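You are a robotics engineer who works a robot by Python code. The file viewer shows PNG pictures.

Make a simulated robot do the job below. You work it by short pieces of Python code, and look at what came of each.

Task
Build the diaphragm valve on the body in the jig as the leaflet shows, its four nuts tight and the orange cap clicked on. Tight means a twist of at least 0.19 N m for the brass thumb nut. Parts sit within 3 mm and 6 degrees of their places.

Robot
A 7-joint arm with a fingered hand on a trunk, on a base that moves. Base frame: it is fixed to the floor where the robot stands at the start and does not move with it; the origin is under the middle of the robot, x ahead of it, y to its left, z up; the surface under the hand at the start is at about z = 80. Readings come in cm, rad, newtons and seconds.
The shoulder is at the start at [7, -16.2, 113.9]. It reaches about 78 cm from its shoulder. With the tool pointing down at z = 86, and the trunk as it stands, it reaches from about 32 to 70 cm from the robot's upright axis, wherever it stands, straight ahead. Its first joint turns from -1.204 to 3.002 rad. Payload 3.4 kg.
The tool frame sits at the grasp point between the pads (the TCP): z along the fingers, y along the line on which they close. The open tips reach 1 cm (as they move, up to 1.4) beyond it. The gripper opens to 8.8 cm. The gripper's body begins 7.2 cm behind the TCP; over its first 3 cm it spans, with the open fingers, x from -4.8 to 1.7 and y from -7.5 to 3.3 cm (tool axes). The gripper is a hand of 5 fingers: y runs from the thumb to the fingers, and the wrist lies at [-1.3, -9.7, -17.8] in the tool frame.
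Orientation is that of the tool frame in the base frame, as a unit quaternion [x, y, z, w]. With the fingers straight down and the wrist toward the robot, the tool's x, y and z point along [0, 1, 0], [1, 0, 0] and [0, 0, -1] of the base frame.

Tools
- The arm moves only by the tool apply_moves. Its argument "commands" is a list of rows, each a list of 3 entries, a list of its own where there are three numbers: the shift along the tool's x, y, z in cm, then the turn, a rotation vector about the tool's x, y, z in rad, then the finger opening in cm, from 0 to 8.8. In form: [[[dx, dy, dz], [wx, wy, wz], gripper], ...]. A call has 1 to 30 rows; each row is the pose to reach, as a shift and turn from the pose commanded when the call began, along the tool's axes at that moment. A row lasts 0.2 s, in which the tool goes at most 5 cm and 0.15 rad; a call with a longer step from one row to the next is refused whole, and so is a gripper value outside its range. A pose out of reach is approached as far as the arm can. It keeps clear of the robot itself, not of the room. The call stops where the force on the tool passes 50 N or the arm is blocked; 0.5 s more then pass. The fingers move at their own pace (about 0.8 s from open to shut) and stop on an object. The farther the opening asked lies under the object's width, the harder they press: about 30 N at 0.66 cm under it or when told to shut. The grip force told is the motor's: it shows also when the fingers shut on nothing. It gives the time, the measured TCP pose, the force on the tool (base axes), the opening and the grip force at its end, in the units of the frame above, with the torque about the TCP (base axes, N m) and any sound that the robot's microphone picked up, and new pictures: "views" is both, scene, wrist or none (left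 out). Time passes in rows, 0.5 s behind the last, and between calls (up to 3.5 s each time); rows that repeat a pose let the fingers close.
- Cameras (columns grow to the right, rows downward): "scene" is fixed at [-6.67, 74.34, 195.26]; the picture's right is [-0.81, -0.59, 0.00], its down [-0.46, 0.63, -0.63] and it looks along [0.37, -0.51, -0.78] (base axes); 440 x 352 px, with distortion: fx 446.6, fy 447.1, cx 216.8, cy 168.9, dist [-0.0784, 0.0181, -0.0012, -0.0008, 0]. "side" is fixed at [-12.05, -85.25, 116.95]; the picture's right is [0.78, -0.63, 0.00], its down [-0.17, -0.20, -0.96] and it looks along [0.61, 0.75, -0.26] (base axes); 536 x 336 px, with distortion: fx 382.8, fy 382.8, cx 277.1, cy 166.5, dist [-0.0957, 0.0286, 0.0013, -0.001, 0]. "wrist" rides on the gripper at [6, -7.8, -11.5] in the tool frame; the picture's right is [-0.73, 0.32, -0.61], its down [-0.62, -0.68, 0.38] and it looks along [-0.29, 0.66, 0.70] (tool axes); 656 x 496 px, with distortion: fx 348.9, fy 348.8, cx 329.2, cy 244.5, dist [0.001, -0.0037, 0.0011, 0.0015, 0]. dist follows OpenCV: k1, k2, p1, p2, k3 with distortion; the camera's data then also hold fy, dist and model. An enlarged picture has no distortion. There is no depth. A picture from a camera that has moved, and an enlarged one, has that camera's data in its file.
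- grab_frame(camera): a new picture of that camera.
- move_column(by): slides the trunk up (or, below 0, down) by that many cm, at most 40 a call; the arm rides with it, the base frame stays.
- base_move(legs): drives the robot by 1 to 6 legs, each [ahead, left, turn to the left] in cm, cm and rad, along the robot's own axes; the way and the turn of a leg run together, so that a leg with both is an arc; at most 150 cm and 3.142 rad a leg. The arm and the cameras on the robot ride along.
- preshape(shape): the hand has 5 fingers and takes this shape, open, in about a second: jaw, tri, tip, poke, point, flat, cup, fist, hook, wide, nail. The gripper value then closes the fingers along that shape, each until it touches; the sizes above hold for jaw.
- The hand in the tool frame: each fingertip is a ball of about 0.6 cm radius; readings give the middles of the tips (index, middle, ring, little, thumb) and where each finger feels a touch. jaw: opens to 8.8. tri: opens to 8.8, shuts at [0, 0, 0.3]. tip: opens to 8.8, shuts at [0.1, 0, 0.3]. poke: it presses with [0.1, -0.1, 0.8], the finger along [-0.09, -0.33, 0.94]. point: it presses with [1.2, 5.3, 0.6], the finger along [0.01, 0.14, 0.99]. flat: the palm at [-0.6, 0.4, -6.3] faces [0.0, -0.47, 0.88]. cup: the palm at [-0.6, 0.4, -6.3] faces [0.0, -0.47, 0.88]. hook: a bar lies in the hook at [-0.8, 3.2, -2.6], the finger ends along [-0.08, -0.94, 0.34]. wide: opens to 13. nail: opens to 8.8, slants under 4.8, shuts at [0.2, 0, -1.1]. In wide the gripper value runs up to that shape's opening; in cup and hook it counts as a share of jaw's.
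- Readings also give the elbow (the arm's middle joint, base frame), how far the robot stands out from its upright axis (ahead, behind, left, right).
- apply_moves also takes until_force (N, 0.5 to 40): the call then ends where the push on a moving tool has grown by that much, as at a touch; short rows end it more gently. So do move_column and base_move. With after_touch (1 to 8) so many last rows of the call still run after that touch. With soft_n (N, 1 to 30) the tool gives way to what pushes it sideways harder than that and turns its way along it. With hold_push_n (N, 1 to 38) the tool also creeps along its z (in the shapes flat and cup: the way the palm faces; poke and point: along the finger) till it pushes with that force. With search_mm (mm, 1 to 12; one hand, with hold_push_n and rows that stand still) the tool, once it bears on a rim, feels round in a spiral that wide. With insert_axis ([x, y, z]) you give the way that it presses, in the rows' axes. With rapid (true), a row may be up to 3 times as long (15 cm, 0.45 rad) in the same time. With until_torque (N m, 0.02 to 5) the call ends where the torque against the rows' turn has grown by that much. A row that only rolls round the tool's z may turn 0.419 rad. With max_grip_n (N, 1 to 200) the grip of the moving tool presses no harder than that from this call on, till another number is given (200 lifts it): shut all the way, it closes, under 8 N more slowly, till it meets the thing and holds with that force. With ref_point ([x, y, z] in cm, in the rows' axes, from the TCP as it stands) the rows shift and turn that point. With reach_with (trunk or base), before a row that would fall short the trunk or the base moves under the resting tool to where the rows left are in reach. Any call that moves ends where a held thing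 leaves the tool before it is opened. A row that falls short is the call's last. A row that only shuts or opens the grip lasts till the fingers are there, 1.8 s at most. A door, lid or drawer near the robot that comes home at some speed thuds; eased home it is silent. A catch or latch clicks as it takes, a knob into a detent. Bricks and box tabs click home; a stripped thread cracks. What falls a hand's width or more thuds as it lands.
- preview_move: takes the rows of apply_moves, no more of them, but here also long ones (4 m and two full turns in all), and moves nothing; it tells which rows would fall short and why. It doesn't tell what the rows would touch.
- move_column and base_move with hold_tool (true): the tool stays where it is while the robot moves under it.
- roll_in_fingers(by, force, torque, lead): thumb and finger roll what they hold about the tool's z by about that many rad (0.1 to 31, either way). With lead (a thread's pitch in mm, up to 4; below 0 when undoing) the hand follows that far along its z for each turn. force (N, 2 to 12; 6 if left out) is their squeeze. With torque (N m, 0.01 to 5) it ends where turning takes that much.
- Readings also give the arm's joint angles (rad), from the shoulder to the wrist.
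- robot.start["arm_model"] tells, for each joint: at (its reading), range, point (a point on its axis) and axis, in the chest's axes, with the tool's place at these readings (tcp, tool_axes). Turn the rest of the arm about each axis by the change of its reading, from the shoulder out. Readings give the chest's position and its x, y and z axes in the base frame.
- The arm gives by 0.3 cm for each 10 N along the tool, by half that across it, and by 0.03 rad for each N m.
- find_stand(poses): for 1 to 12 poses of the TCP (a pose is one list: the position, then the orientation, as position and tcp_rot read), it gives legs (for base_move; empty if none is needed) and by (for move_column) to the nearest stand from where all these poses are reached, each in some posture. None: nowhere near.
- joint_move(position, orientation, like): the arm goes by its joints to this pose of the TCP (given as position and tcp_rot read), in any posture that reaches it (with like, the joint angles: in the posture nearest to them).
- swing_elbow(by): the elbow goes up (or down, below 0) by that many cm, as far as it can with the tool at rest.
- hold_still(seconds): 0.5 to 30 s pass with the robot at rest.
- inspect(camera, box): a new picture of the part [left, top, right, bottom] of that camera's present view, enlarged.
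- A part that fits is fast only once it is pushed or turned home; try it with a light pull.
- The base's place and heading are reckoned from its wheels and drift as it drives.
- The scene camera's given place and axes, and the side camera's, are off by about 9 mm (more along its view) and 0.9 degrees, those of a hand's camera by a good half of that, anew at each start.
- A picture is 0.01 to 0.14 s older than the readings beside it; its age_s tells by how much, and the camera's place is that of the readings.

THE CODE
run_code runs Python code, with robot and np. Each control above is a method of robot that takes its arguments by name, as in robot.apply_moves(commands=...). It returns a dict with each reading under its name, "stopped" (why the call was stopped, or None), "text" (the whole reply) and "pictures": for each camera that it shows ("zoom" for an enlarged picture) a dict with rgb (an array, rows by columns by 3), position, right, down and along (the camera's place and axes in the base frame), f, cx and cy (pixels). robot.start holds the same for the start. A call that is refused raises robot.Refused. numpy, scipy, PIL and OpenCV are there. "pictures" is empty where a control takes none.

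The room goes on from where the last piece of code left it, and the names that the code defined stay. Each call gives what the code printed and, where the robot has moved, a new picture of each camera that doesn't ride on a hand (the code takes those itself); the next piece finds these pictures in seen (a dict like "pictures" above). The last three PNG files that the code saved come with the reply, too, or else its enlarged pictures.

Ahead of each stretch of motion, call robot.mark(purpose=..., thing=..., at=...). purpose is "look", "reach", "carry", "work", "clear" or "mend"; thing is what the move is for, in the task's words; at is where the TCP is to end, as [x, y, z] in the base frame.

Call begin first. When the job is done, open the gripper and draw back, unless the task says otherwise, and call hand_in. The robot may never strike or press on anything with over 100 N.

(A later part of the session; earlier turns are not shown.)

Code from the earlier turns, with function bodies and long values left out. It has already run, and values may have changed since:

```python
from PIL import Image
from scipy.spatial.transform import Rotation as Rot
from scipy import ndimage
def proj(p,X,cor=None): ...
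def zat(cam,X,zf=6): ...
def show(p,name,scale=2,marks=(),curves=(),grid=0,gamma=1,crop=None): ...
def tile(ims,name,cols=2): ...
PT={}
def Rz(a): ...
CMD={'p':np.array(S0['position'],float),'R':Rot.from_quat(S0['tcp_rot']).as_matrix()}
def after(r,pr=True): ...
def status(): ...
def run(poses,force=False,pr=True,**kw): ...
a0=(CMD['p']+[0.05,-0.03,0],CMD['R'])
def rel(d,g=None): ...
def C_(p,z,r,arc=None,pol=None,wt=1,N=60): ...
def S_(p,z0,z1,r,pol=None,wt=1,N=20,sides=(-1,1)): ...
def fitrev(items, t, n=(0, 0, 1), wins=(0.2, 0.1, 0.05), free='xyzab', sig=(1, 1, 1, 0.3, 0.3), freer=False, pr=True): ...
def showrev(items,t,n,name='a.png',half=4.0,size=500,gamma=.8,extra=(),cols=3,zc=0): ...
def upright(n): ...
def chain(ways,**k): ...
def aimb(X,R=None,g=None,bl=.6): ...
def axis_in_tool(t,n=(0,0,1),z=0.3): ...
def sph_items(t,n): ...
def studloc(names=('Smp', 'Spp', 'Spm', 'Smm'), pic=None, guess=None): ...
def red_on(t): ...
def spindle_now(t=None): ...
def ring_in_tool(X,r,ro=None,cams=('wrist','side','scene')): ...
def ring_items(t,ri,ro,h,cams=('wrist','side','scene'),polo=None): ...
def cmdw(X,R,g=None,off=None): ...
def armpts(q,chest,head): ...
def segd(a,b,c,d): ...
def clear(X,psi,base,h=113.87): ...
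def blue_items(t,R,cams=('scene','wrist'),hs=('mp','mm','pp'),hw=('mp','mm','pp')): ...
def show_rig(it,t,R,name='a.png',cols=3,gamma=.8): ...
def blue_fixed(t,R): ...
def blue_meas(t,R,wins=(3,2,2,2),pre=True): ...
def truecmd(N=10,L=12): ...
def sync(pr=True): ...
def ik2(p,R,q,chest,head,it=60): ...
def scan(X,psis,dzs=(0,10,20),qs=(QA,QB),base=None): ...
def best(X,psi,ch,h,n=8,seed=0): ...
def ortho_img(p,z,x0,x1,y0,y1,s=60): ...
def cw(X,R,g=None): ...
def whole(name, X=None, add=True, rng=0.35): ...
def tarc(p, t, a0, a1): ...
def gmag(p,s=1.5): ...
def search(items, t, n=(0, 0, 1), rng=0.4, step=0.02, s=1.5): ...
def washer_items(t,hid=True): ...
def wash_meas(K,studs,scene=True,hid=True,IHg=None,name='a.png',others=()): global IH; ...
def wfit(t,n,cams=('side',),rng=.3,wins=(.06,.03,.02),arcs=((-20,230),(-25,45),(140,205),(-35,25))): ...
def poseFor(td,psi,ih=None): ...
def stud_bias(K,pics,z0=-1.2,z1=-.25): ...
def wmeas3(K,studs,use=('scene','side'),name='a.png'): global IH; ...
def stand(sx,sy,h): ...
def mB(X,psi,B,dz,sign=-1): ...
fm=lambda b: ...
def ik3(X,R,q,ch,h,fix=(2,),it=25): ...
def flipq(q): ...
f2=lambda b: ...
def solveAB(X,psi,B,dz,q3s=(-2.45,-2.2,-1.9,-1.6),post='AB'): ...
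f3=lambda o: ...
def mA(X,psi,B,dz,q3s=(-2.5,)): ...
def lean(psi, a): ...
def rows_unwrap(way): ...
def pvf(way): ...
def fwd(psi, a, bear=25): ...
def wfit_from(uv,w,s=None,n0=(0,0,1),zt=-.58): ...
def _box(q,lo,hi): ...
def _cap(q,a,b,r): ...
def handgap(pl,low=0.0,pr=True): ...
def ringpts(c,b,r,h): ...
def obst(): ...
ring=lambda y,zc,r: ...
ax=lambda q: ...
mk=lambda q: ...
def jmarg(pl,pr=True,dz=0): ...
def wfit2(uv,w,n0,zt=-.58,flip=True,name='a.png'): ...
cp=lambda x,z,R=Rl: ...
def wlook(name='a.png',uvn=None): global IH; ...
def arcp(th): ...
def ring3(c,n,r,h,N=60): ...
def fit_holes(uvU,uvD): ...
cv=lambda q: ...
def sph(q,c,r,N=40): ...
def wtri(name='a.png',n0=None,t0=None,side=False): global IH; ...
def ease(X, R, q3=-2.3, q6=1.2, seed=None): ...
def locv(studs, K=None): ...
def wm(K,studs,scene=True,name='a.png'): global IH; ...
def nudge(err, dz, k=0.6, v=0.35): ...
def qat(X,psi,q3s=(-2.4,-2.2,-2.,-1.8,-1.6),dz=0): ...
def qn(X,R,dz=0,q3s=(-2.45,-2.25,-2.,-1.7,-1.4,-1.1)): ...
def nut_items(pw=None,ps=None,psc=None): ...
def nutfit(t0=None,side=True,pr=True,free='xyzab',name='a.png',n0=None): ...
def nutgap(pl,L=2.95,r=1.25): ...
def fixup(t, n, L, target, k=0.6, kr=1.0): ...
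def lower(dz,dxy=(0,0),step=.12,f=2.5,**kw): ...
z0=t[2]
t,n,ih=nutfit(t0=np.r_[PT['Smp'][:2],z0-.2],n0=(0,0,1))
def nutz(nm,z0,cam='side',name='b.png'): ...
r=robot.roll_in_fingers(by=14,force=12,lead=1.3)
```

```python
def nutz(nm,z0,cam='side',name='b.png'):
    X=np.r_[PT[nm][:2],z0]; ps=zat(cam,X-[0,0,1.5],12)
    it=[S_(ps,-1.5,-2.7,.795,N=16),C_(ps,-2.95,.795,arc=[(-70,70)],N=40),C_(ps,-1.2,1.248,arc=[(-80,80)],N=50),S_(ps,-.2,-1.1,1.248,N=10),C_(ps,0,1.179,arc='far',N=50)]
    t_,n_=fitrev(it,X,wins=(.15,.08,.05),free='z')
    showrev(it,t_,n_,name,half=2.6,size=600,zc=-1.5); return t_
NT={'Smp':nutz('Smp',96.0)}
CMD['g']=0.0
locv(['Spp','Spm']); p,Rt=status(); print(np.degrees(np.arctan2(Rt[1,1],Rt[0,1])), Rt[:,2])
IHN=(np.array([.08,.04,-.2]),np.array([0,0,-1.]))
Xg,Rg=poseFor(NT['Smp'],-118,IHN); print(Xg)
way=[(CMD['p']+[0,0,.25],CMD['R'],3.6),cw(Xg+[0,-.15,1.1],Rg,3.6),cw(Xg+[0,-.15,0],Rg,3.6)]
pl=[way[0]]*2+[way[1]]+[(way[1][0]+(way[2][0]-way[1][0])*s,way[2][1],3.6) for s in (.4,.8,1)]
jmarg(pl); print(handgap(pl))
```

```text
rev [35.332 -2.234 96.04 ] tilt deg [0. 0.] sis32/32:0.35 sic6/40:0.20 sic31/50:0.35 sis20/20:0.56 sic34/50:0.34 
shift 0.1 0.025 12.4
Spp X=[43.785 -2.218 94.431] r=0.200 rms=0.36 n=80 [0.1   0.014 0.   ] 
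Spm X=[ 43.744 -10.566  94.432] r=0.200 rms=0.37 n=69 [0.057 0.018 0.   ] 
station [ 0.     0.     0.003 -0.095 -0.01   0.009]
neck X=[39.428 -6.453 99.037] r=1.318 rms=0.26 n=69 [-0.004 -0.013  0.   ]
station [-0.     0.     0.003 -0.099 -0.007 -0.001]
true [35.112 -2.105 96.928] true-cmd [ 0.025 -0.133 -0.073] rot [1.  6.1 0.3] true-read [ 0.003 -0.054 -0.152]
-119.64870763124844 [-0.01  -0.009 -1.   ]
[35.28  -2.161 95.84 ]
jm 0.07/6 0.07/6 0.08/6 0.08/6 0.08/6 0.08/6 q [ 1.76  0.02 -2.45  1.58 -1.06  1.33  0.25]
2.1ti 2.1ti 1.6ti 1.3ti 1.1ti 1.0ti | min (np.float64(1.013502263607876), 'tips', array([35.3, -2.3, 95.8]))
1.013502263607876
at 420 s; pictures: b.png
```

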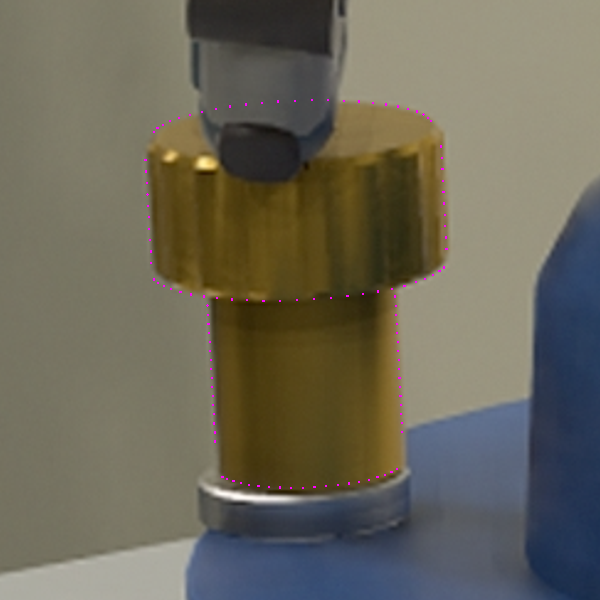

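```python
robot.mark(purpose='mend',thing='brass thumb nut',at=[float(v) for v in cw(Xg,Rg)[0]])
way=[(CMD['p']+[0,0,.25],CMD['R'],3.6),cw(Xg+[0,-.08,1.1],Rg,3.6),cw(Xg+[0,-.08,0],Rg,3.6)]
pl=[way[0]]+[way[1]]+[(way[1][0]+(way[2][0]-way[1][0])*s,way[2][1],3.6) for s in (.35,.7,.9,1)]
r=run(pl,until_force=4)
if r['stopped']: sync()
locv(['Spp','Spm']); p,Rt=status(); print('nut in tool',Rt.T@(NT['Smp']-p))
show(zat('wrist',PT['Smp']+[0,0,.5],3),'a.png',1.0,gamma=.7); show(zat('side',PT['Smp']+[0,0,1],10),'b.png',1.4,gamma=.7)
```

```text
t 422.5 stop None pos [35.07, -2.7, 96.02] dcmd [ 0.031 -0.028  0.18 ] drot(mrad) [0.  0.  2.1] F [-0.3, 0.6, -1.1] M [-0.01, 0.0, -0.02] g 3.48 0.0
  q [1.731, 0.052, -2.388, 1.581, -1.115, 1.389, 0.274] tips [[0.04, 2.32, 0.4], [-0.67, -0.35, -3.98], [-2.1, -0.62, -4.56], [-3.11, -0.74, -5.17], [0.06, -2.44, 0.26]] {"joints allow a turn about the tool's z of": [2.618, -3.316]}
shift 0.05 0.0 8.8
Spp X=[43.742 -2.247 94.431] r=0.200 rms=0.55 n=72 [ 0.057 -0.013  0.   ] 
Spm X=[ 43.694 -10.552  94.431] r=0.200 rms=0.48 n=72 [0.008 0.035 0.   ] 
station [-0.     0.     0.004 -0.058  0.037  0.069]
neck X=[39.439 -6.451 99.035] r=1.318 rms=0.24 n=72 [ 0.007 -0.009  0.   ]
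station [-0.    -0.     0.004 -0.065  0.041  0.069]
true [35.198 -2.321 95.851] true-cmd [-0.077 -0.076  0.011] rot [-1.2  1.1  6.5] true-read [-0.108 -0.049 -0.169]
nut in tool [ 0.078 -0.139 -0.19 ]
at 423 s; pictures: scene, side, a.png, b.png
```

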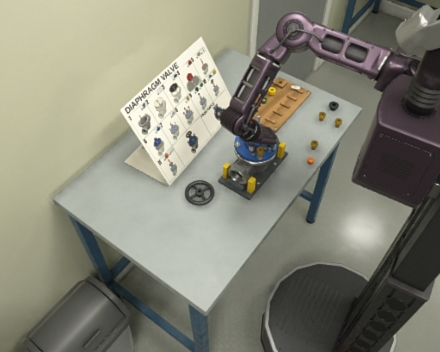

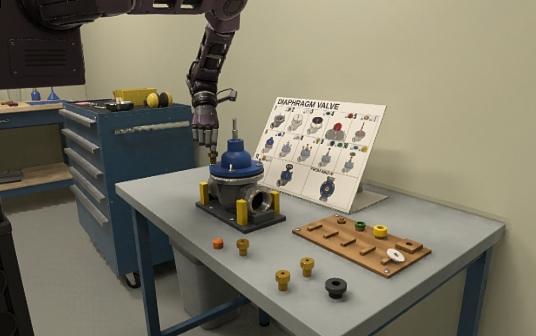

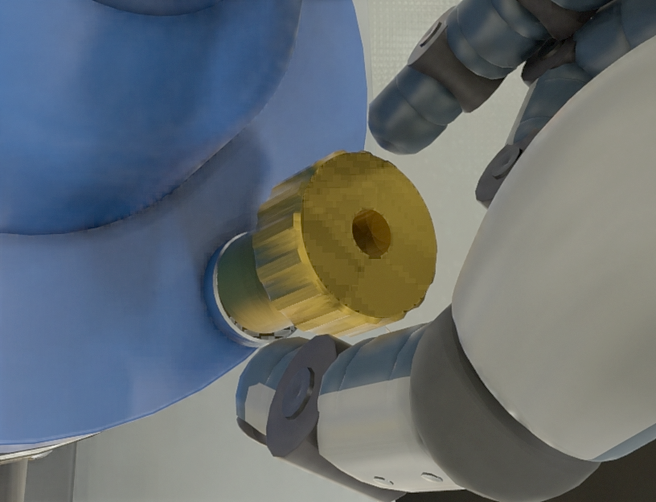

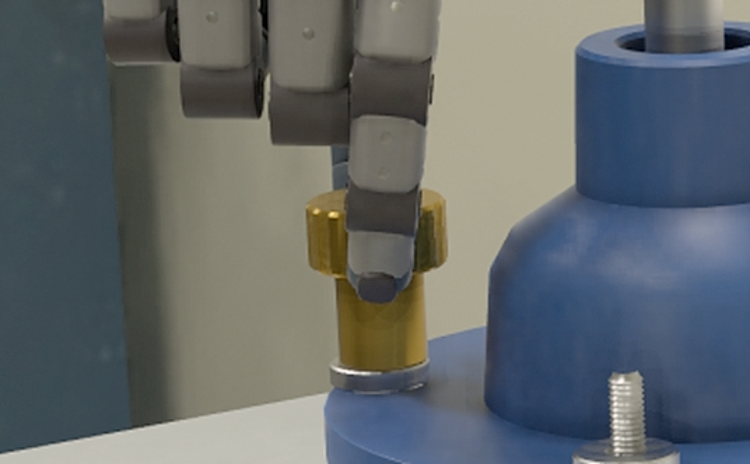

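```python
c=rel([0,-.14,0],2.6)
r=run([c,(c[0],c[1],0.0),(c[0],c[1],0.0),(c[0],c[1],0.0)],max_grip_n=22)
print(r.get('mean force'))
assert r['grip_width']>1.5 and r['grasp_force']>10
def twist(amax,tq=.26,st=.025,ctr=(.06,0.),**kw):
    p0,R0=CMD['p'].copy(),CMD['R']; c_=p0+R0@np.r_[ctr,0]; rows=[]
    for a in np.arange(st,amax+1e-6,st):
        Q=Rz(-a); rows.append((c_+Q@(p0-c_),Q@R0,CMD['g']))
    r=run(rows,until_torque=tq,**kw); Rm=Rot.from_quat(r['tcp_rot']).as_matrix(); print('turned',np.round(Rot.from_matrix(Rm@R0.T).as_rotvec(),3)); return r
a0=zat('wrist',PT['Smp']+[0,0,.9],5); s0=zat('side',PT['Smp']+[0,0,1],12)
robot.mark(purpose='work',thing='brass thumb nut',at=[float(v) for v in CMD['p']])
r=twist(.5); print(r['text'])
a1=zat('wrist',PT['Smp']+[0,0,.9],5); s1=zat('side',PT['Smp']+[0,0,1],12)
tile([show(x,None,1,gamma=.7) for x in (a0,a1,s0,s1)],'a.png',2)
```

```text
t 424.3 stop None pos [35.05, -2.68, 96.04] dcmd [-0.056 -0.131  0.2  ] drot(mrad) [-1.9  0.5  4.5] F [-0.2, -2.7, 0.3] M [-0.01, 0.0, 0.04] g 1.38 21.8
  q [1.731, 0.051, -2.386, 1.58, -1.114, 1.391, 0.274] tips [[0.08, 1.26, 0.39], [-0.69, -0.24, -4.69], [-2.03, -0.6, -5.14], [-3.06, -0.77, -5.69], [-0.09, -1.66, 0.11]] {'mean force': [-0.74, -1.84, 0.11], 'touch': [[-0.02, 1.05, 0.4], None, None, None, [-0.06, -1.38, 0.21]], "joints allow a turn about the tool's z of": [2.618, -3.316]}
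[-0.74, -1.84, 0.11]
Traceback (most recent call last):
  File "code224", line 4, in <module>
    assert r['grip_width']>1.5 and r['grasp_force']>10
           ^^^^^^^^^^^^^^^^^^^^^^^^^^^^^^^^^^^^^^^^^^^
AssertionError
at 424 s; pictures: scene, side
```

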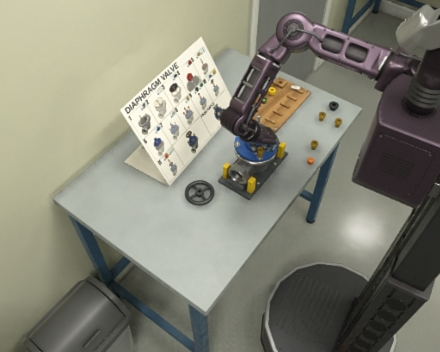

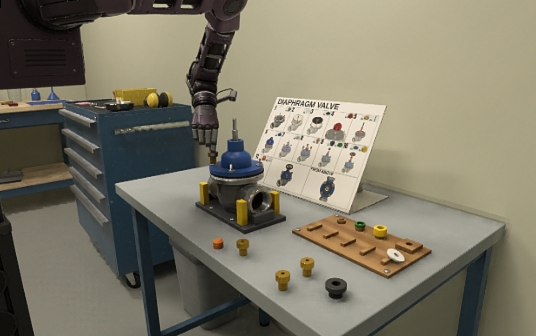

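```python
def twist(amax,tq=.26,st=.025,ctr=(.06,0.),**kw):
    p0,R0=CMD['p'].copy(),CMD['R']; c_=p0+R0@np.r_[ctr,0]; rows=[]
    for a in np.arange(st,amax+1e-6,st):
        Q=Rz(-a); rows.append((c_+Q@(p0-c_),Q@R0,CMD['g']))
    r=run(rows,until_torque=tq,**kw); Rm=Rot.from_quat(r['tcp_rot']).as_matrix(); print('turned',np.round(Rot.from_matrix(Rm@R0.T).as_rotvec(),3)); return r
a0=zat('wrist',PT['Smp']+[0,0,.9],5); s0=zat('side',PT['Smp']+[0,0,1],12)
robot.mark(purpose='work',thing='brass thumb nut',at=[float(v) for v in CMD['p']])
r=twist(.5,ctr=(.03,-.03)); print(r['text'])
a1=zat('wrist',PT['Smp']+[0,0,.9],5); s1=zat('side',PT['Smp']+[0,0,1],12)
tile([show(x,None,1,gamma=.7) for x in (a0,a1,s0,s1)],'a.png',2)
```

```text
t 428.7 stop None pos [34.83, -2.42, 95.78] dcmd [-0.275  0.108 -0.06 ] drot(mrad) [ 6.7 12.3  9.4] F [-5.8, 3.8, 0.2] M [-0.02, 0.02, 0.18] g 1.22 21.6
  q [1.682, 0.138, -2.346, 1.454, -0.902, 1.386, 0.496] tips [[-0.05, 1.22, 0.35], [-0.68, -0.2, -5.08], [-2.09, -0.38, -5.51], [-3.15, -0.49, -5.88], [-0.32, -1.44, 0.2]] {'touch': [[0.09, 1.0, 0.48], None, None, None, [-0.1, -1.33, 0.2]], "joints allow a turn about the tool's z of": [2.094, -3.84]}
turned [ 0.003  0.014 -0.491]
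time: 428.7
position: [34.83, -2.42, 95.78]
tcp_rot: [0.88, -0.475, -0.007, 0.0]
wrist_force: [-5.8, 3.8, 0.2]
moment: [-0.02, 0.02, 0.18]
grip_width: 1.22
grasp_force: 21.6
shape: tip
fingertips: [[-0.05, 1.22, 0.35], [-0.68, -0.2, -5.08], [-2.09, -0.38, -5.51], [-3.15, -0.49, -5.88], [-0.32, -1.44, 0.2]]
touch: [[0.09, 1.0, 0.48], -, -, -, [-0.1, -1.33, 0.2]]
joint angles: [1.682, 0.138, -2.346, 1.454, -0.902, 1.386, 0.496]
elbow: [33.86, -14.26, 130.54]
joints allow a turn about the tool's z of: [2.094, -3.84]
trunk travel left (down, up): [-77.7, 16.3]
robot x, y, heading: [-5.27, 0.08, 0.103]
stands out: [54.1, 26.1, 26.1, 26.1]
chest position: [-5.54, 0.17, 129.09]
chest axes: [[0.9951, 0.099, 0.0001], [-0.099, 0.9951, 0.0], [-0.0001, 0.0, 1.0]]
at 429 s; pictures: scene, side, a.png
```

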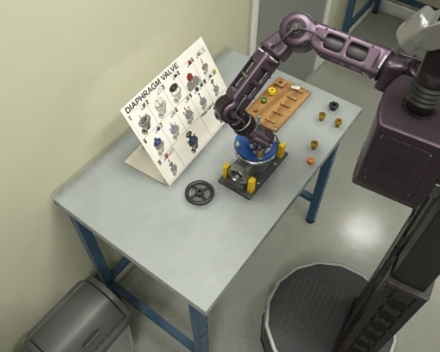

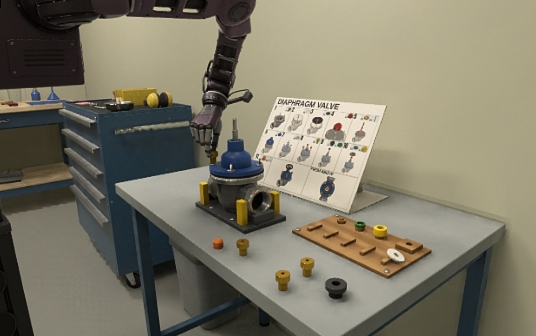

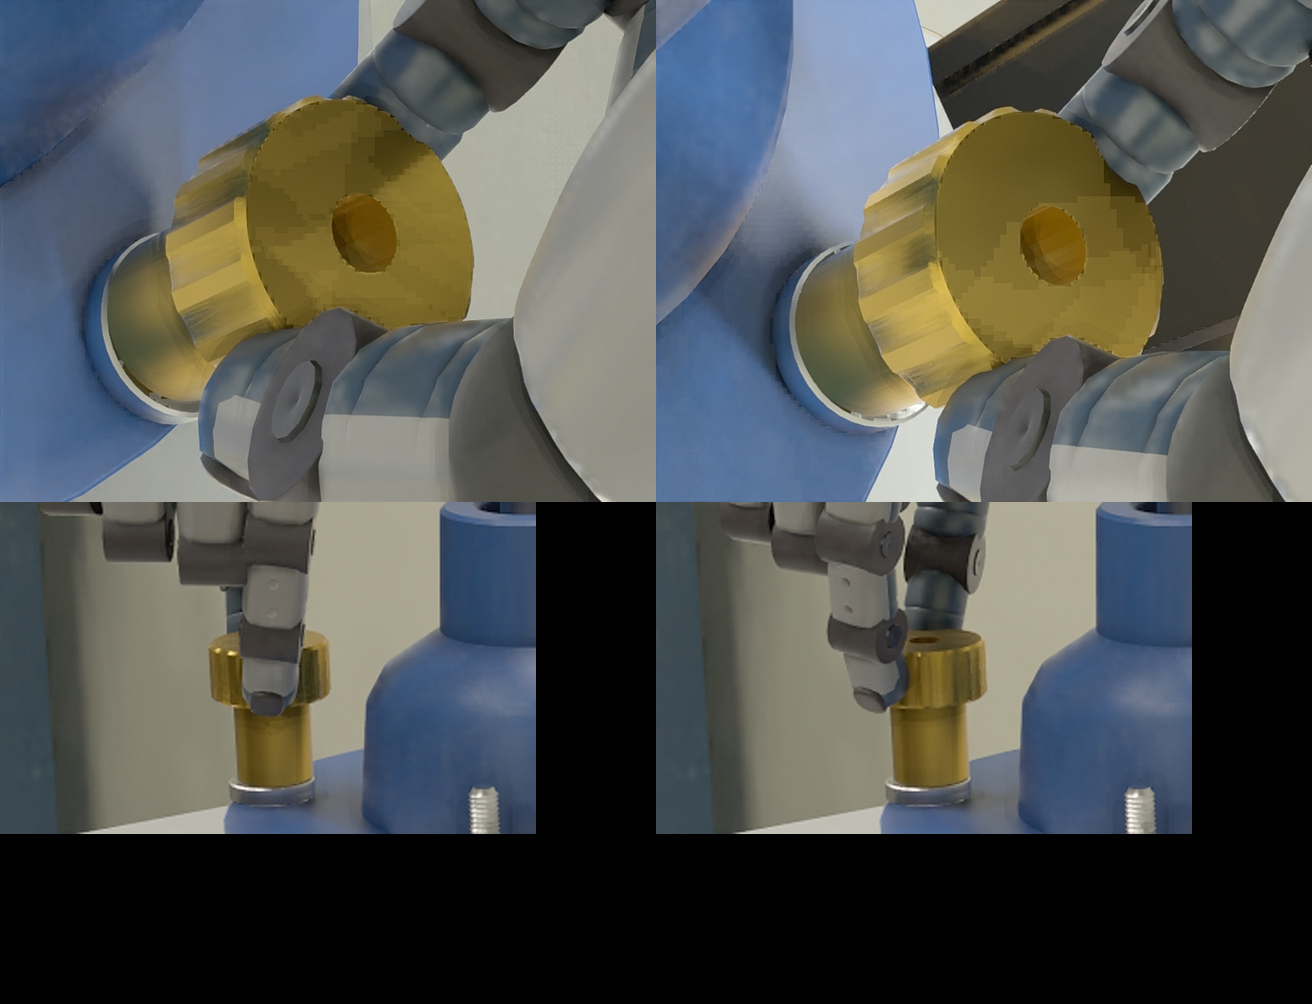

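```python
def unwrap(p,t,r0,r1,z0,z1,H=60,a0=-180,a1=180,da=.25):
    th=np.radians(np.arange(a0,a1,da)); s=np.linspace(0,1,H); out=[]
    im=np.asarray(p['rgb']).astype(float)
    for k in s:
        X=t+np.c_[(r0+(r1-r0)*k)*np.cos(th),(r0+(r1-r0)*k)*np.sin(th),np.full(len(th),z0+(z1-z0)*k)]; uv=proj(p,X)
        out.append(np.stack([ndimage.map_coordinates(im[...,c],[uv[:,1],uv[:,0]],order=1,mode='constant') for c in range(3)],-1))
    return np.array(out)
def band(p,t,a0,a1,da=.125):
    return np.vstack([unwrap(p,t,1.0,1.18,0,0,18,a0,a1,da),unwrap(p,t,1.18,1.24,0,-.07,10,a0,a1,da),unwrap(p,t,1.23,1.23,-.07,-1.3,110,a0,a1,da)])
T=NT['Smp']; 
def wt(p):
    it=[C_(p,0,.339,N=40),C_(p,0,1.179,N=90)]; t_=search(it,T,rng=.3); return fitrev(it,t_,wins=(.1,.05),free='xy')[0]
t0_,t1_=wt(a0),wt(a1)
ims=[band(s0,T,-210,-30),band(s1,T,-210,-30),band(a0,t0_,-100,80),band(a1,t1_,-100,80)]
im=np.vstack([np.vstack([i,np.full((6,i.shape[1],3),255)]) for i in ims]); Image.fromarray((255*(im/255)**.7).astype(np.uint8)).save('a.png')
tile([show(x,None,2.6,gamma=.7,crop=(180,100,360,240)) for x in (s0,s1)],'b.png',2)
```

```text
rev [35.469 -2.177 96.04 ] tilt deg [0. 0.] wrc39/40:0.21 wrc63/90:0.41 
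rev [35.205 -2.038 96.04 ] tilt deg [0. 0.] wrc34/40:0.28 wrc59/90:0.26
at 429 s; pictures: a.png, b.png
```

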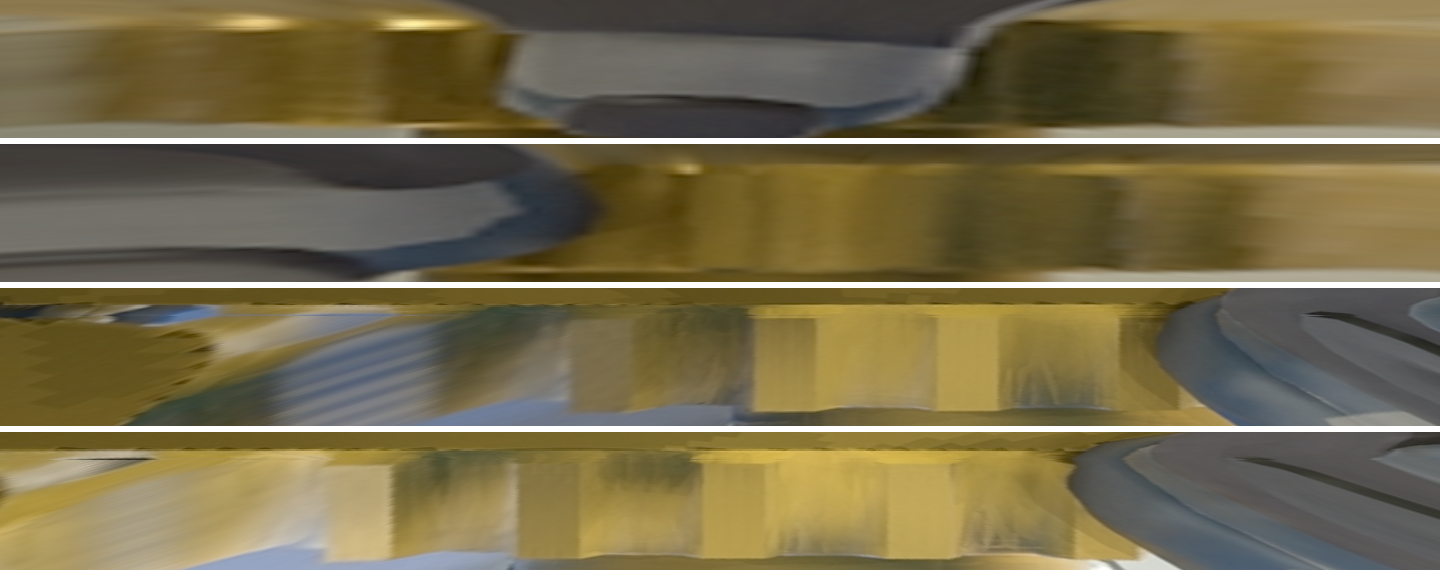

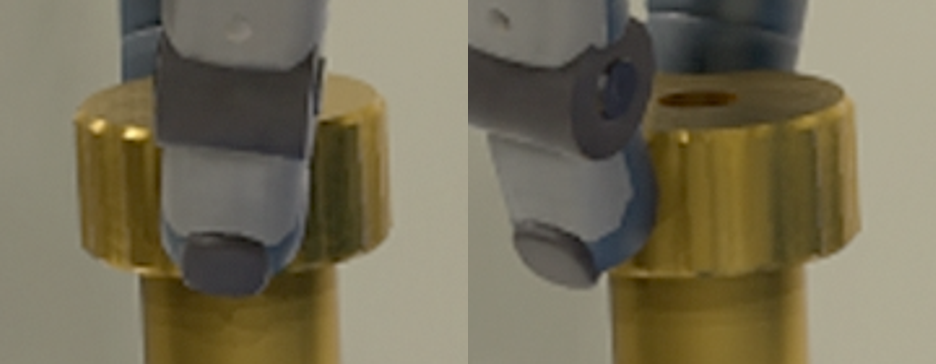

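```python
locv(['Spp','Spm']); p,Rt=status(); print('nut in tool',Rt.T@(NT['Smp']-p))
c=rel([.22,-.05,0])
pl=[c,c,c]; print(handgap([(c[0],Rz(-a)@c[1],2.) for a in (0,.2,.4,.6)]))
r=run(pl,max_grip_n=200); print(r.get('mean force'))
show(zat('wrist',PT['Smp']+[0,0,.9],5),'a.png',1,gamma=.7)
```

```text
shift -0.075 0.15 12.3
Spp X=[43.599 -2.085 94.429] r=0.200 rms=0.30 n=80 [-0.086  0.151  0.   ] 
station [-0.    -0.     0.     0.077 -0.137 -0.007]
neck X=[39.346 -6.514 99.038] r=1.318 rms=0.42 n=49 [-0.085 -0.073  0.   ]
station [-0.    -0.     0.     0.077 -0.137 -0.007]
true [35.036 -1.934 95.998] true-cmd [-0.302  0.17   0.158] rot [ 5.5 12.4  9.3] true-read [-0.026  0.065  0.218]
nut in tool [ 0.414 -0.078 -0.048]
1.0ti 0.8ti 0.2ti 0.1ti | min (np.float64(0.08565115702576542), 'tips', array([35.5, -2.3, 95.8]))
0.08565115702576542
t 429.8 stop None pos [34.83, -2.32, 95.92] dcmd [-0.436  0.366  0.08 ] drot(mrad) [ 6.7 12.3  9.4] F [-7.3, 8.0, 0.4] M [-0.02, 0.05, 0.16] g 1.14 30.5
  q [1.682, 0.14, -2.344, 1.452, -0.901, 1.386, 0.492] tips [[0.05, 1.29, 0.44], [-0.68, -0.2, -5.08], [-2.09, -0.38, -5.51], [-3.15, -0.49, -5.88], [-0.12, -1.53, 0.19]] {'mean force': [-6.79, 7.41, -0.25], 'touch': [[0.08, 0.99, 0.38], None, None, None, [0.03, -1.18, 0.14]], "joints allow a turn about the tool's z of": [2.094, -3.84]}
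[-6.79, 7.41, -0.25]
at 430 s; pictures: scene, side, a.png
```

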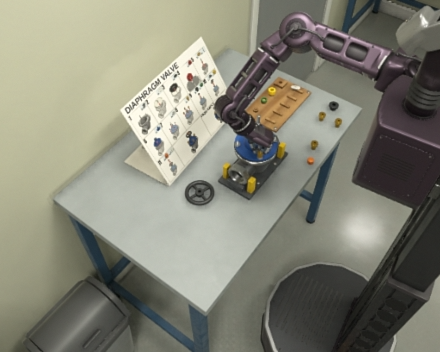

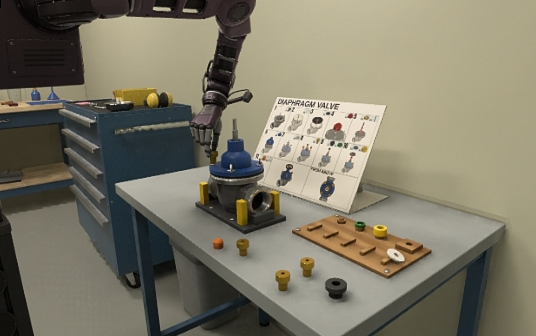

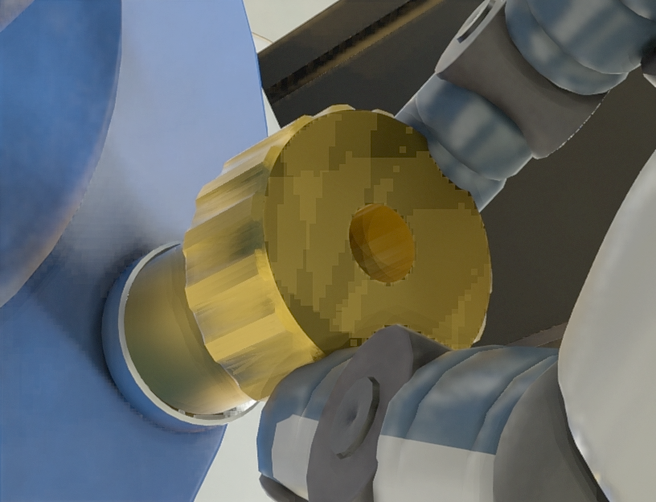

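```python
Xg,Rg=poseFor(NT['Smp'],-118,IHN)
robot.mark(purpose='reach',thing='brass thumb nut',at=[float(v) for v in cw(Xg,Rg)[0]])
c0=rel([-.22,.05,0],4.0); up=cw(Xg+[0,0,1.5],Rg,4.5)
pl=[c0,c0]+chain([([(c0[0]+[0,0,.8],c0[1],4.5),up],dict(v=1.,w=.13,rnd=.5,acc=1.5))]); print(len(pl)); jmarg(pl); print(handgap(pl))
dn=[cw(Xg+[0,0,1.5*(1-s)],Rg,g) for s,g in ((0,8.8),(.1,6.6),(.4,4.6),(.75,3.8),(1,3.6))]; print(handgap(dn))
print(handgap([(dn[-1][0],Rz(-a)@dn[-1][1],1.5) for a in (0,.2,.4,.6,.8,1.)],low=.6))
```

```text
8
jm 0.10/6 0.10/6 0.09/6 0.09/6 0.08/6 0.07/6 0.07/6 0.07/6 q [ 1.8   0.03 -2.45  1.6  -1.04  1.34  0.23]
1.3ti 1.3ti 1.4ti 1.7ti 1.8ti 1.9ti 1.9ti 1.9fi | min (np.float64(1.1543502517108), 'tips', array([35.4, -2.2, 95.8]))
1.1543502517108
1.9fi 1.8ti 1.5ti 1.2ti 1.1ti | min (np.float64(1.0832875744158685), 'tips', array([35.3, -2.2, 95.8]))
1.0832875744158685
0.8ti 1.1ti 1.1ti 0.8ti 0.4ti 0.0ti | min (np.float64(0.022954765268283328), 'tips', array([35.3, -2.2, 95.8]))
0.022954765268283328
at 430 s; pictures: none, as the robot has not moved
```

```python
r=run(pl)
r=after(robot.preshape('tri'),False); CMD['g']=8.8
r=run(dn[1:],until_force=4)
if r['stopped']: sync()
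locv(['Spp','Spm']); p,Rt=status(); print('nut in tool',Rt.T@(NT['Smp']-p))
a0=zat('wrist',PT['Smp']+[0,0,.9],4); s0=zat('side',PT['Smp']+[0,0,1],12)
tile([show(x,None,1,gamma=.7) for x in (a0,s0)],'a.png',2)
```

```text
t 431.8 stop None pos [35.05, -2.57, 97.39] dcmd [0.003 0.015 0.05 ] drot(mrad) [-3.4  2.9  6.7] F [-0.4, 0.2, -0.7] M [-0.02, -0.02, -0.02] g 4.56 0.1
  q [1.758, 0.059, -2.37, 1.593, -1.101, 1.415, 0.269] tips [[0.03, 2.91, 0.35], [-0.73, -0.24, -4.01], [-2.13, -0.67, -4.69], [-2.95, -0.66, -5.17], [-0.05, -3.03, 0.25]] {"joints allow a turn about the tool's z of": [2.618, -3.316]}
Traceback (most recent call last):
  File "code229", line 2, in <module>
    r=after(robot.preshape('tri'),False); CMD['g']=8.8
            ~~~~~~~~~~~~~~^^^^^^^
TypeError: Robot.__getattr__.<locals>.call() takes 0 positional arguments but 1 was given
at 432 s; pictures: scene, side
```

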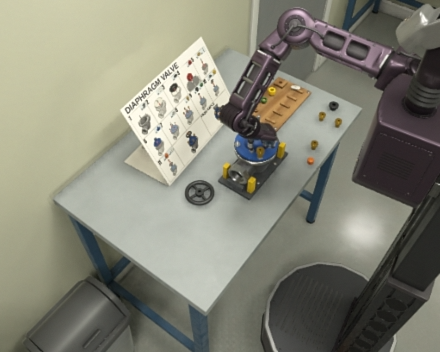

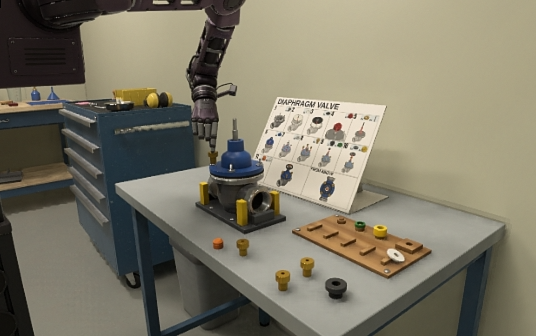

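```python
r=after(robot.preshape(shape='tri'),False); CMD['g']=8.8
r=run(dn[1:],until_force=4)
if r['stopped']: sync()
locv(['Spp','Spm']); p,Rt=status(); print('nut in tool',Rt.T@(NT['Smp']-p))
a0=zat('wrist',PT['Smp']+[0,0,.9],4); s0=zat('side',PT['Smp']+[0,0,1],12)
tile([show(x,None,1,gamma=.7) for x in (a0,s0)],'a.png',2)
```

```text
t 434.5 stop None pos [35.11, -2.68, 96.03] dcmd [ 0.063 -0.095  0.19 ] drot(mrad) [-2.4  6.8  4.2] F [-0.1, 0.2, -0.4] M [0.04, 0.01, 0.0] g 3.27 0.1
  q [1.724, 0.052, -2.382, 1.569, -1.117, 1.4, 0.269] tips [[0.78, 2.15, 0.26], [-0.69, 2.19, 0.28], [-2.13, -0.67, -4.69], [-3.0, -0.7, -5.36], [0.09, -2.09, 0.22]] {"joints allow a turn about the tool's z of": [2.618, -3.316]}
shift -0.025 0.05 9.9
Spp X=[43.667 -2.188 94.43 ] r=0.200 rms=0.54 n=73 [-0.017  0.046  0.   ] 
Spm X=[ 43.62  -10.484  94.431] r=0.200 rms=0.45 n=30 [-0.063  0.103  0.   ] rejected
station [-0.    -0.     0.     0.015 -0.038  0.013]
neck X=[39.425 -6.413 99.038] r=1.318 rms=0.43 n=53 [-0.005  0.027  0.   ]
station [ 0.     0.001  0.001  0.024 -0.039  0.028]
true [35.249 -2.315 95.872] true-cmd [-0.031 -0.153  0.031] rot [-2.4  7.2  4.1] true-read [-0.096 -0.058 -0.158]
nut in tool [ 0.035 -0.109 -0.169]
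at 435 s; pictures: scene, side, a.png
```

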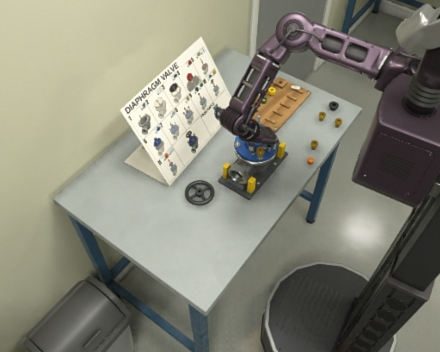

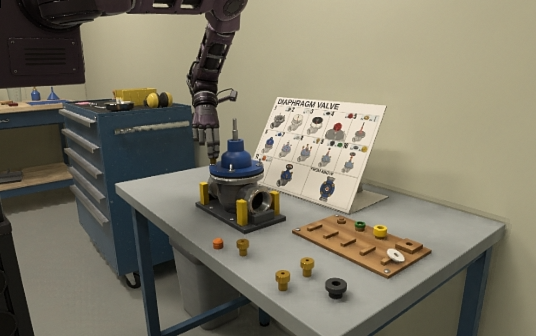

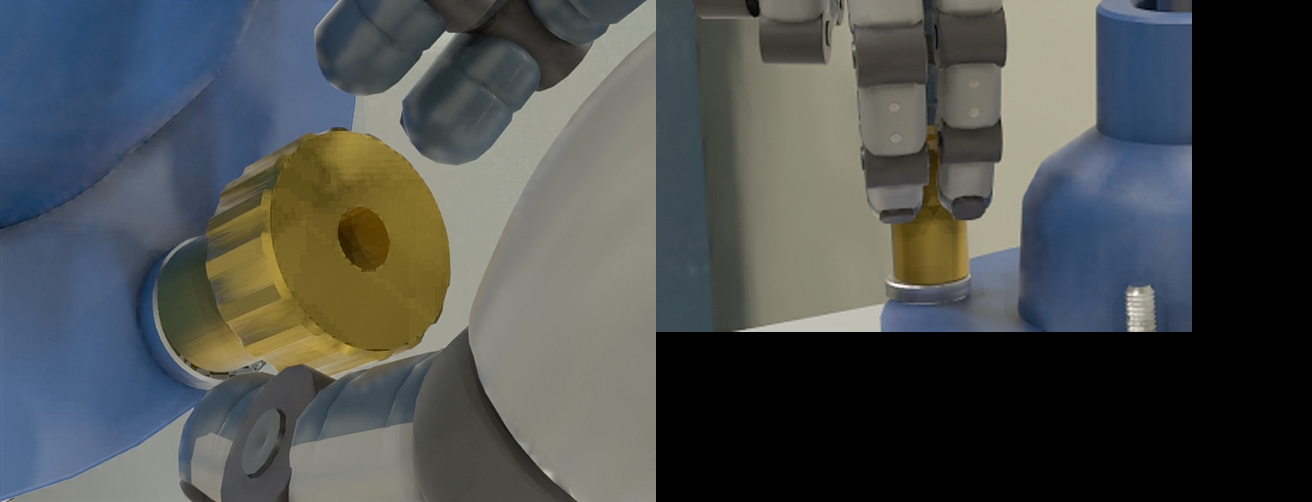

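```python
c=(CMD['p'].copy(),CMD['R'],0.0)
r=run([c,c],max_grip_n=200); print(r.get('mean force'))
assert r['grasp_force']>15 and r['touch'][4] is not None
robot.mark(purpose='work',thing='brass thumb nut',at=[float(v) for v in CMD['p']])
r=twist(.72,tq=.28,st=.04,ctr=(.05,0)); print(r['text'])
if r['stopped']: sync()
a1=zat('wrist',PT['Smp']+[0,0,.9],4); s1=zat('side',PT['Smp']+[0,0,1],12)
def knurl(ps,T,a0=-100,a1=80,name='b.png'):
    ims=[]
    for p in ps:
        it=[C_(p,0,.339,N=40),C_(p,0,1.179,N=90)]; t_=search(it,T,rng=.4); t_=fitrev(it,t_,wins=(.1,.05),free='xy')[0]; ims.append(band(p,t_,a0,a1))
    im=np.vstack([np.vstack([i,np.full((6,i.shape[1],3),255)]) for i in ims]); Image.fromarray((255*(im/255)**.7).astype(np.uint8)).save(name)
tile([show(x,None,1,gamma=.7) for x in (a1,s1)],'a.png',2); knurl([a0,a1],NT['Smp'])
```

```text
t 436.9 stop None pos [35.0, -2.58, 96.04] dcmd [-0.047  0.005  0.2  ] drot(mrad) [-2.9  4.9  2.3] F [-1.0, 4.7, 0.4] M [0.04, 0.13, -0.1] g 1.05 30.0
  q [1.721, 0.051, -2.381, 1.567, -1.115, 1.398, 0.269] tips [[1.37, 0.87, 0.24], [-0.8, 1.19, 0.34], [-2.14, -0.57, -5.19], [-3.02, -0.71, -5.73], [0.03, -1.41, 0.21]] {'mean force': [0.67, 1.36, 0.14], 'touch': [[1.16, 0.6, 0.18], [-0.52, 1.02, 0.75], None, None, [0.0, -0.98, 0.19]], "joints allow a turn about the tool's z of": [2.618, -3.316]}
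[0.67, 1.36, 0.14]
t 442.7 stop stopped in row 17: the torque grew by the amount asked; the commanded pose is now the measured one pos [35.18, -2.72, 95.88] dcmd [-0.1   0.13 -0.15] drot(mrad) [0. 0. 0.] F [1.7, 1.0, -0.7] M [0.05, 0.11, 0.2] g 1.13 29.6
  q [1.669, 0.175, -2.332, 1.435, -0.866, 1.372, 0.564] tips [[0.8, 1.12, 0.29], [-0.79, 1.3, 0.27], [-2.07, -0.43, -5.51], [-3.12, -0.51, -5.94], [-0.03, -1.44, 0.11]] {'touch': [[0.68, 0.97, 0.35], [-0.41, 1.08, 0.7], None, None, [-0.01, -1.26, 0.22]], "joints allow a turn about the tool's z of": [1.92, -2.967], 'stopped in row 17': 'the torque grew by the amount asked; the commanded pose is now the measured one'}
turned [ 0.002  0.014 -0.62 ]
time: 442.7
position: [35.18, -2.72, 95.88]
tcp_rot: [0.847, -0.531, -0.007, 0.001]
wrist_force: [1.7, 1.0, -0.7]
moment: [0.05, 0.11, 0.2]
grip_width: 1.13
grasp_force: 29.6
shape: tri
fingertips: [[0.8, 1.12, 0.29], [-0.79, 1.3, 0.27], [-2.07, -0.43, -5.51], [-3.12, -0.51, -5.94], [-0.03, -1.44, 0.11]]
touch: [[0.68, 0.97, 0.35], [-0.41, 1.08, 0.7], -, -, [-0.01, -1.26, 0.22]]
joint angles: [1.669, 0.175, -2.332, 1.435, -0.866, 1.372, 0.564]
elbow: [34.04, -15.39, 130.28]
joints allow a turn about the tool's z of: [1.92, -2.967]
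trunk travel left (down, up): [-77.9, 16.1]
robot x, y, heading: [-5.27, 0.08, 0.103]
stands out: [55.2, 26.1, 26.1, 26.8]
chest position: [-5.38, 0.25, 129.29]
chest axes: [[0.9951, 0.099, -0.0016], [-0.099, 0.9951, 0.0007], [0.0016, -0.0006, 1.0]]
stopped in row 17: the torque grew by the amount asked; the commanded pose is now the measured one
sync [-0.116  0.212 -0.091] [-3.2 -4.2 -5.3] 0.018 14
rev [35.383 -2.179 96.04 ] tilt deg [0. 0.] wrc37/40:0.18 wrc81/90:0.20 
rev [35.509 -2.256 96.04 ] tilt deg [0. 0.] wrc39/40:0.21 wrc55/90:0.39
at 443 s; pictures: scene, side, a.png, b.png
```

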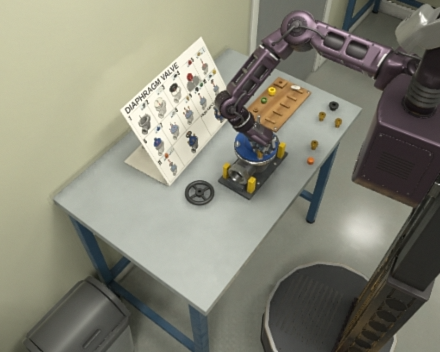

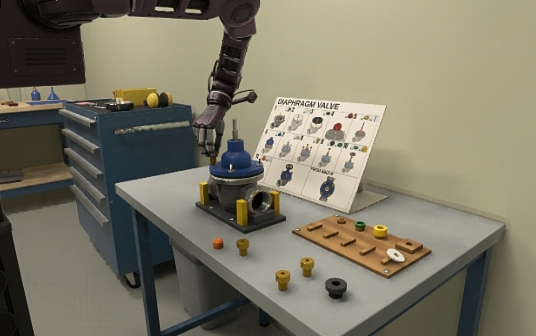

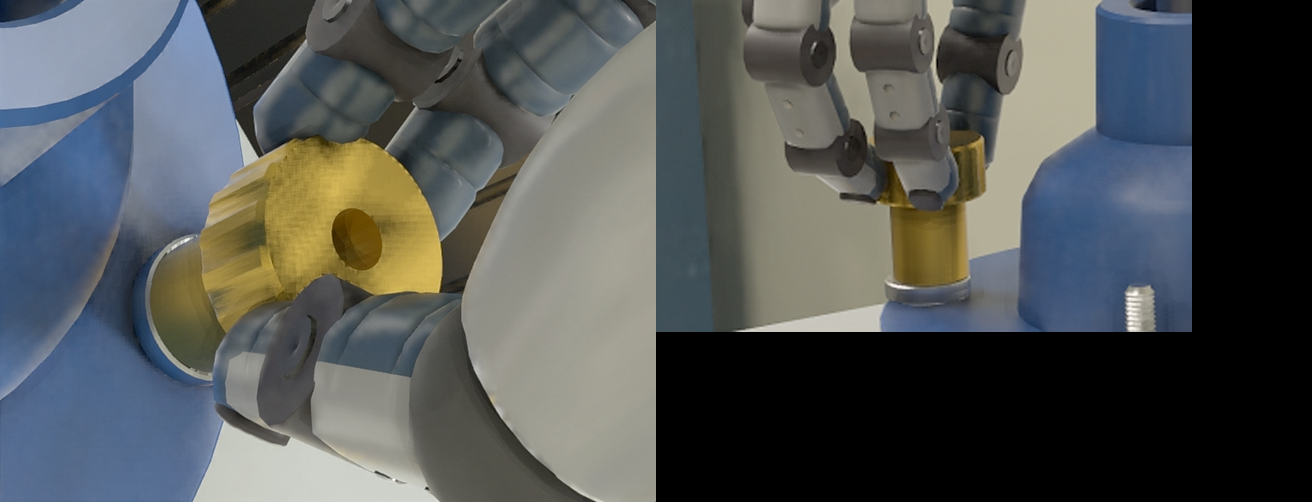

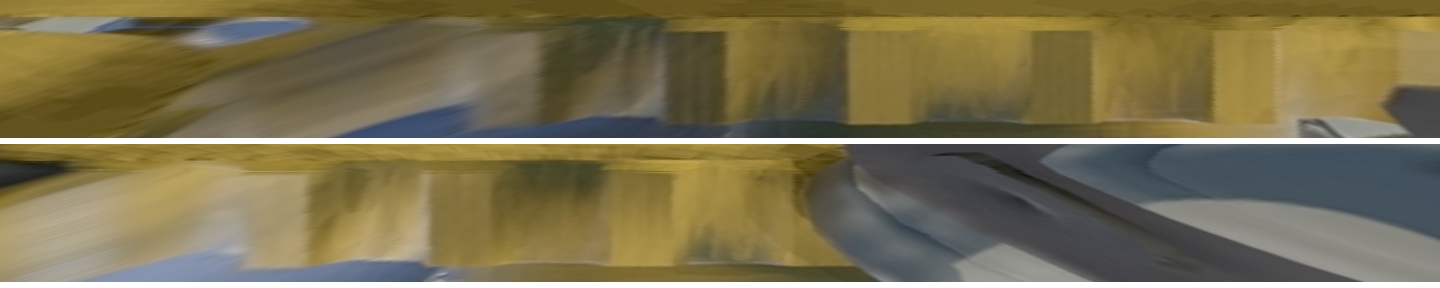

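```python
r=twist(.3,tq=.09,st=.06,ctr=(.05,0)); print(r['text'])
if r['stopped']: sync()
a2=zat('wrist',PT['Smp']+[0,0,.9],4); s2=zat('side',PT['Smp']+[0,0,1],12)
tile([show(x,None,1,gamma=.7) for x in (a2,s2)],'a.png',2); knurl([a1,a2],NT['Smp'],-130,50)
print(nutz('Smp',96.0,name='c.png'))
```

```text
t 444.0 stop stopped in row 4: the torque grew by the amount asked; the commanded pose is now the measured one pos [35.22, -2.76, 95.87] dcmd [-0.1   0.13 -0.15] drot(mrad) [0. 0. 0.] F [1.8, -2.1, 1.4] M [0.03, 0.07, 0.24] g 1.14 29.9
  q [1.658, 0.206, -2.32, 1.417, -0.819, 1.351, 0.637] tips [[0.8, 1.12, 0.29], [-0.74, 1.43, 0.29], [-2.07, -0.43, -5.51], [-3.12, -0.51, -5.94], [-0.22, -1.41, 0.17]] {'touch': [[0.73, 1.06, 0.32], [-0.54, 1.17, 0.73], None, None, [-0.07, -1.15, 0.25]], "joints allow a turn about the tool's z of": [1.745, -4.014], 'stopped in row 4': 'the torque grew by the amount asked; the commanded pose is now the measured one'}
turned [ 0.005  0.005 -0.135]
time: 444.0
position: [35.22, -2.76, 95.87]
tcp_rot: [0.808, -0.589, -0.008, 0.0]
wrist_force: [1.8, -2.1, 1.4]
moment: [0.03, 0.07, 0.24]
grip_width: 1.14
grasp_force: 29.9
shape: tri
fingertips: [[0.8, 1.12, 0.29], [-0.74, 1.43, 0.29], [-2.07, -0.43, -5.51], [-3.12, -0.51, -5.94], [-0.22, -1.41, 0.17]]
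touch: [[0.73, 1.06, 0.32], [-0.54, 1.17, 0.73], -, -, [-0.07, -1.15, 0.25]]
joint angles: [1.658, 0.206, -2.32, 1.417, -0.819, 1.351, 0.637]
elbow: [33.97, -16.36, 129.88]
joints allow a turn about the tool's z of: [1.745, -4.014]
trunk travel left (down, up): [-77.9, 16.1]
robot x, y, heading: [-5.27, 0.07, 0.103]
stands out: [55.8, 26.1, 26.1, 28.0]
chest position: [-5.45, 0.02, 129.26]
chest axes: [[0.9951, 0.0988, -0.0011], [-0.0988, 0.9951, 0.0013], [0.0013, -0.0012, 1.0]]
stopped in row 4: the torque grew by the amount asked; the commanded pose is now the measured one
sync [-0.121  0.245 -0.061] [-4.  -0.7 -5.6] 0.015 15
rev [35.509 -2.256 96.04 ] tilt deg [0. 0.] wrc39/40:0.21 wrc55/90:0.39 
rev [35.325 -2.289 96.04 ] tilt deg [0. 0.] wrc40/40:0.07 wrc63/90:0.12 
rev [35.33  -2.235 95.965] tilt deg [0. 0.] sis32/32:0.29 sic35/40:0.18 sic15/50:0.38 sis12/20:0.53 sic14/50:0.24 
[35.33  -2.235 95.965]
at 444 s; pictures: scene, side, a.png, b.png, c.png
```

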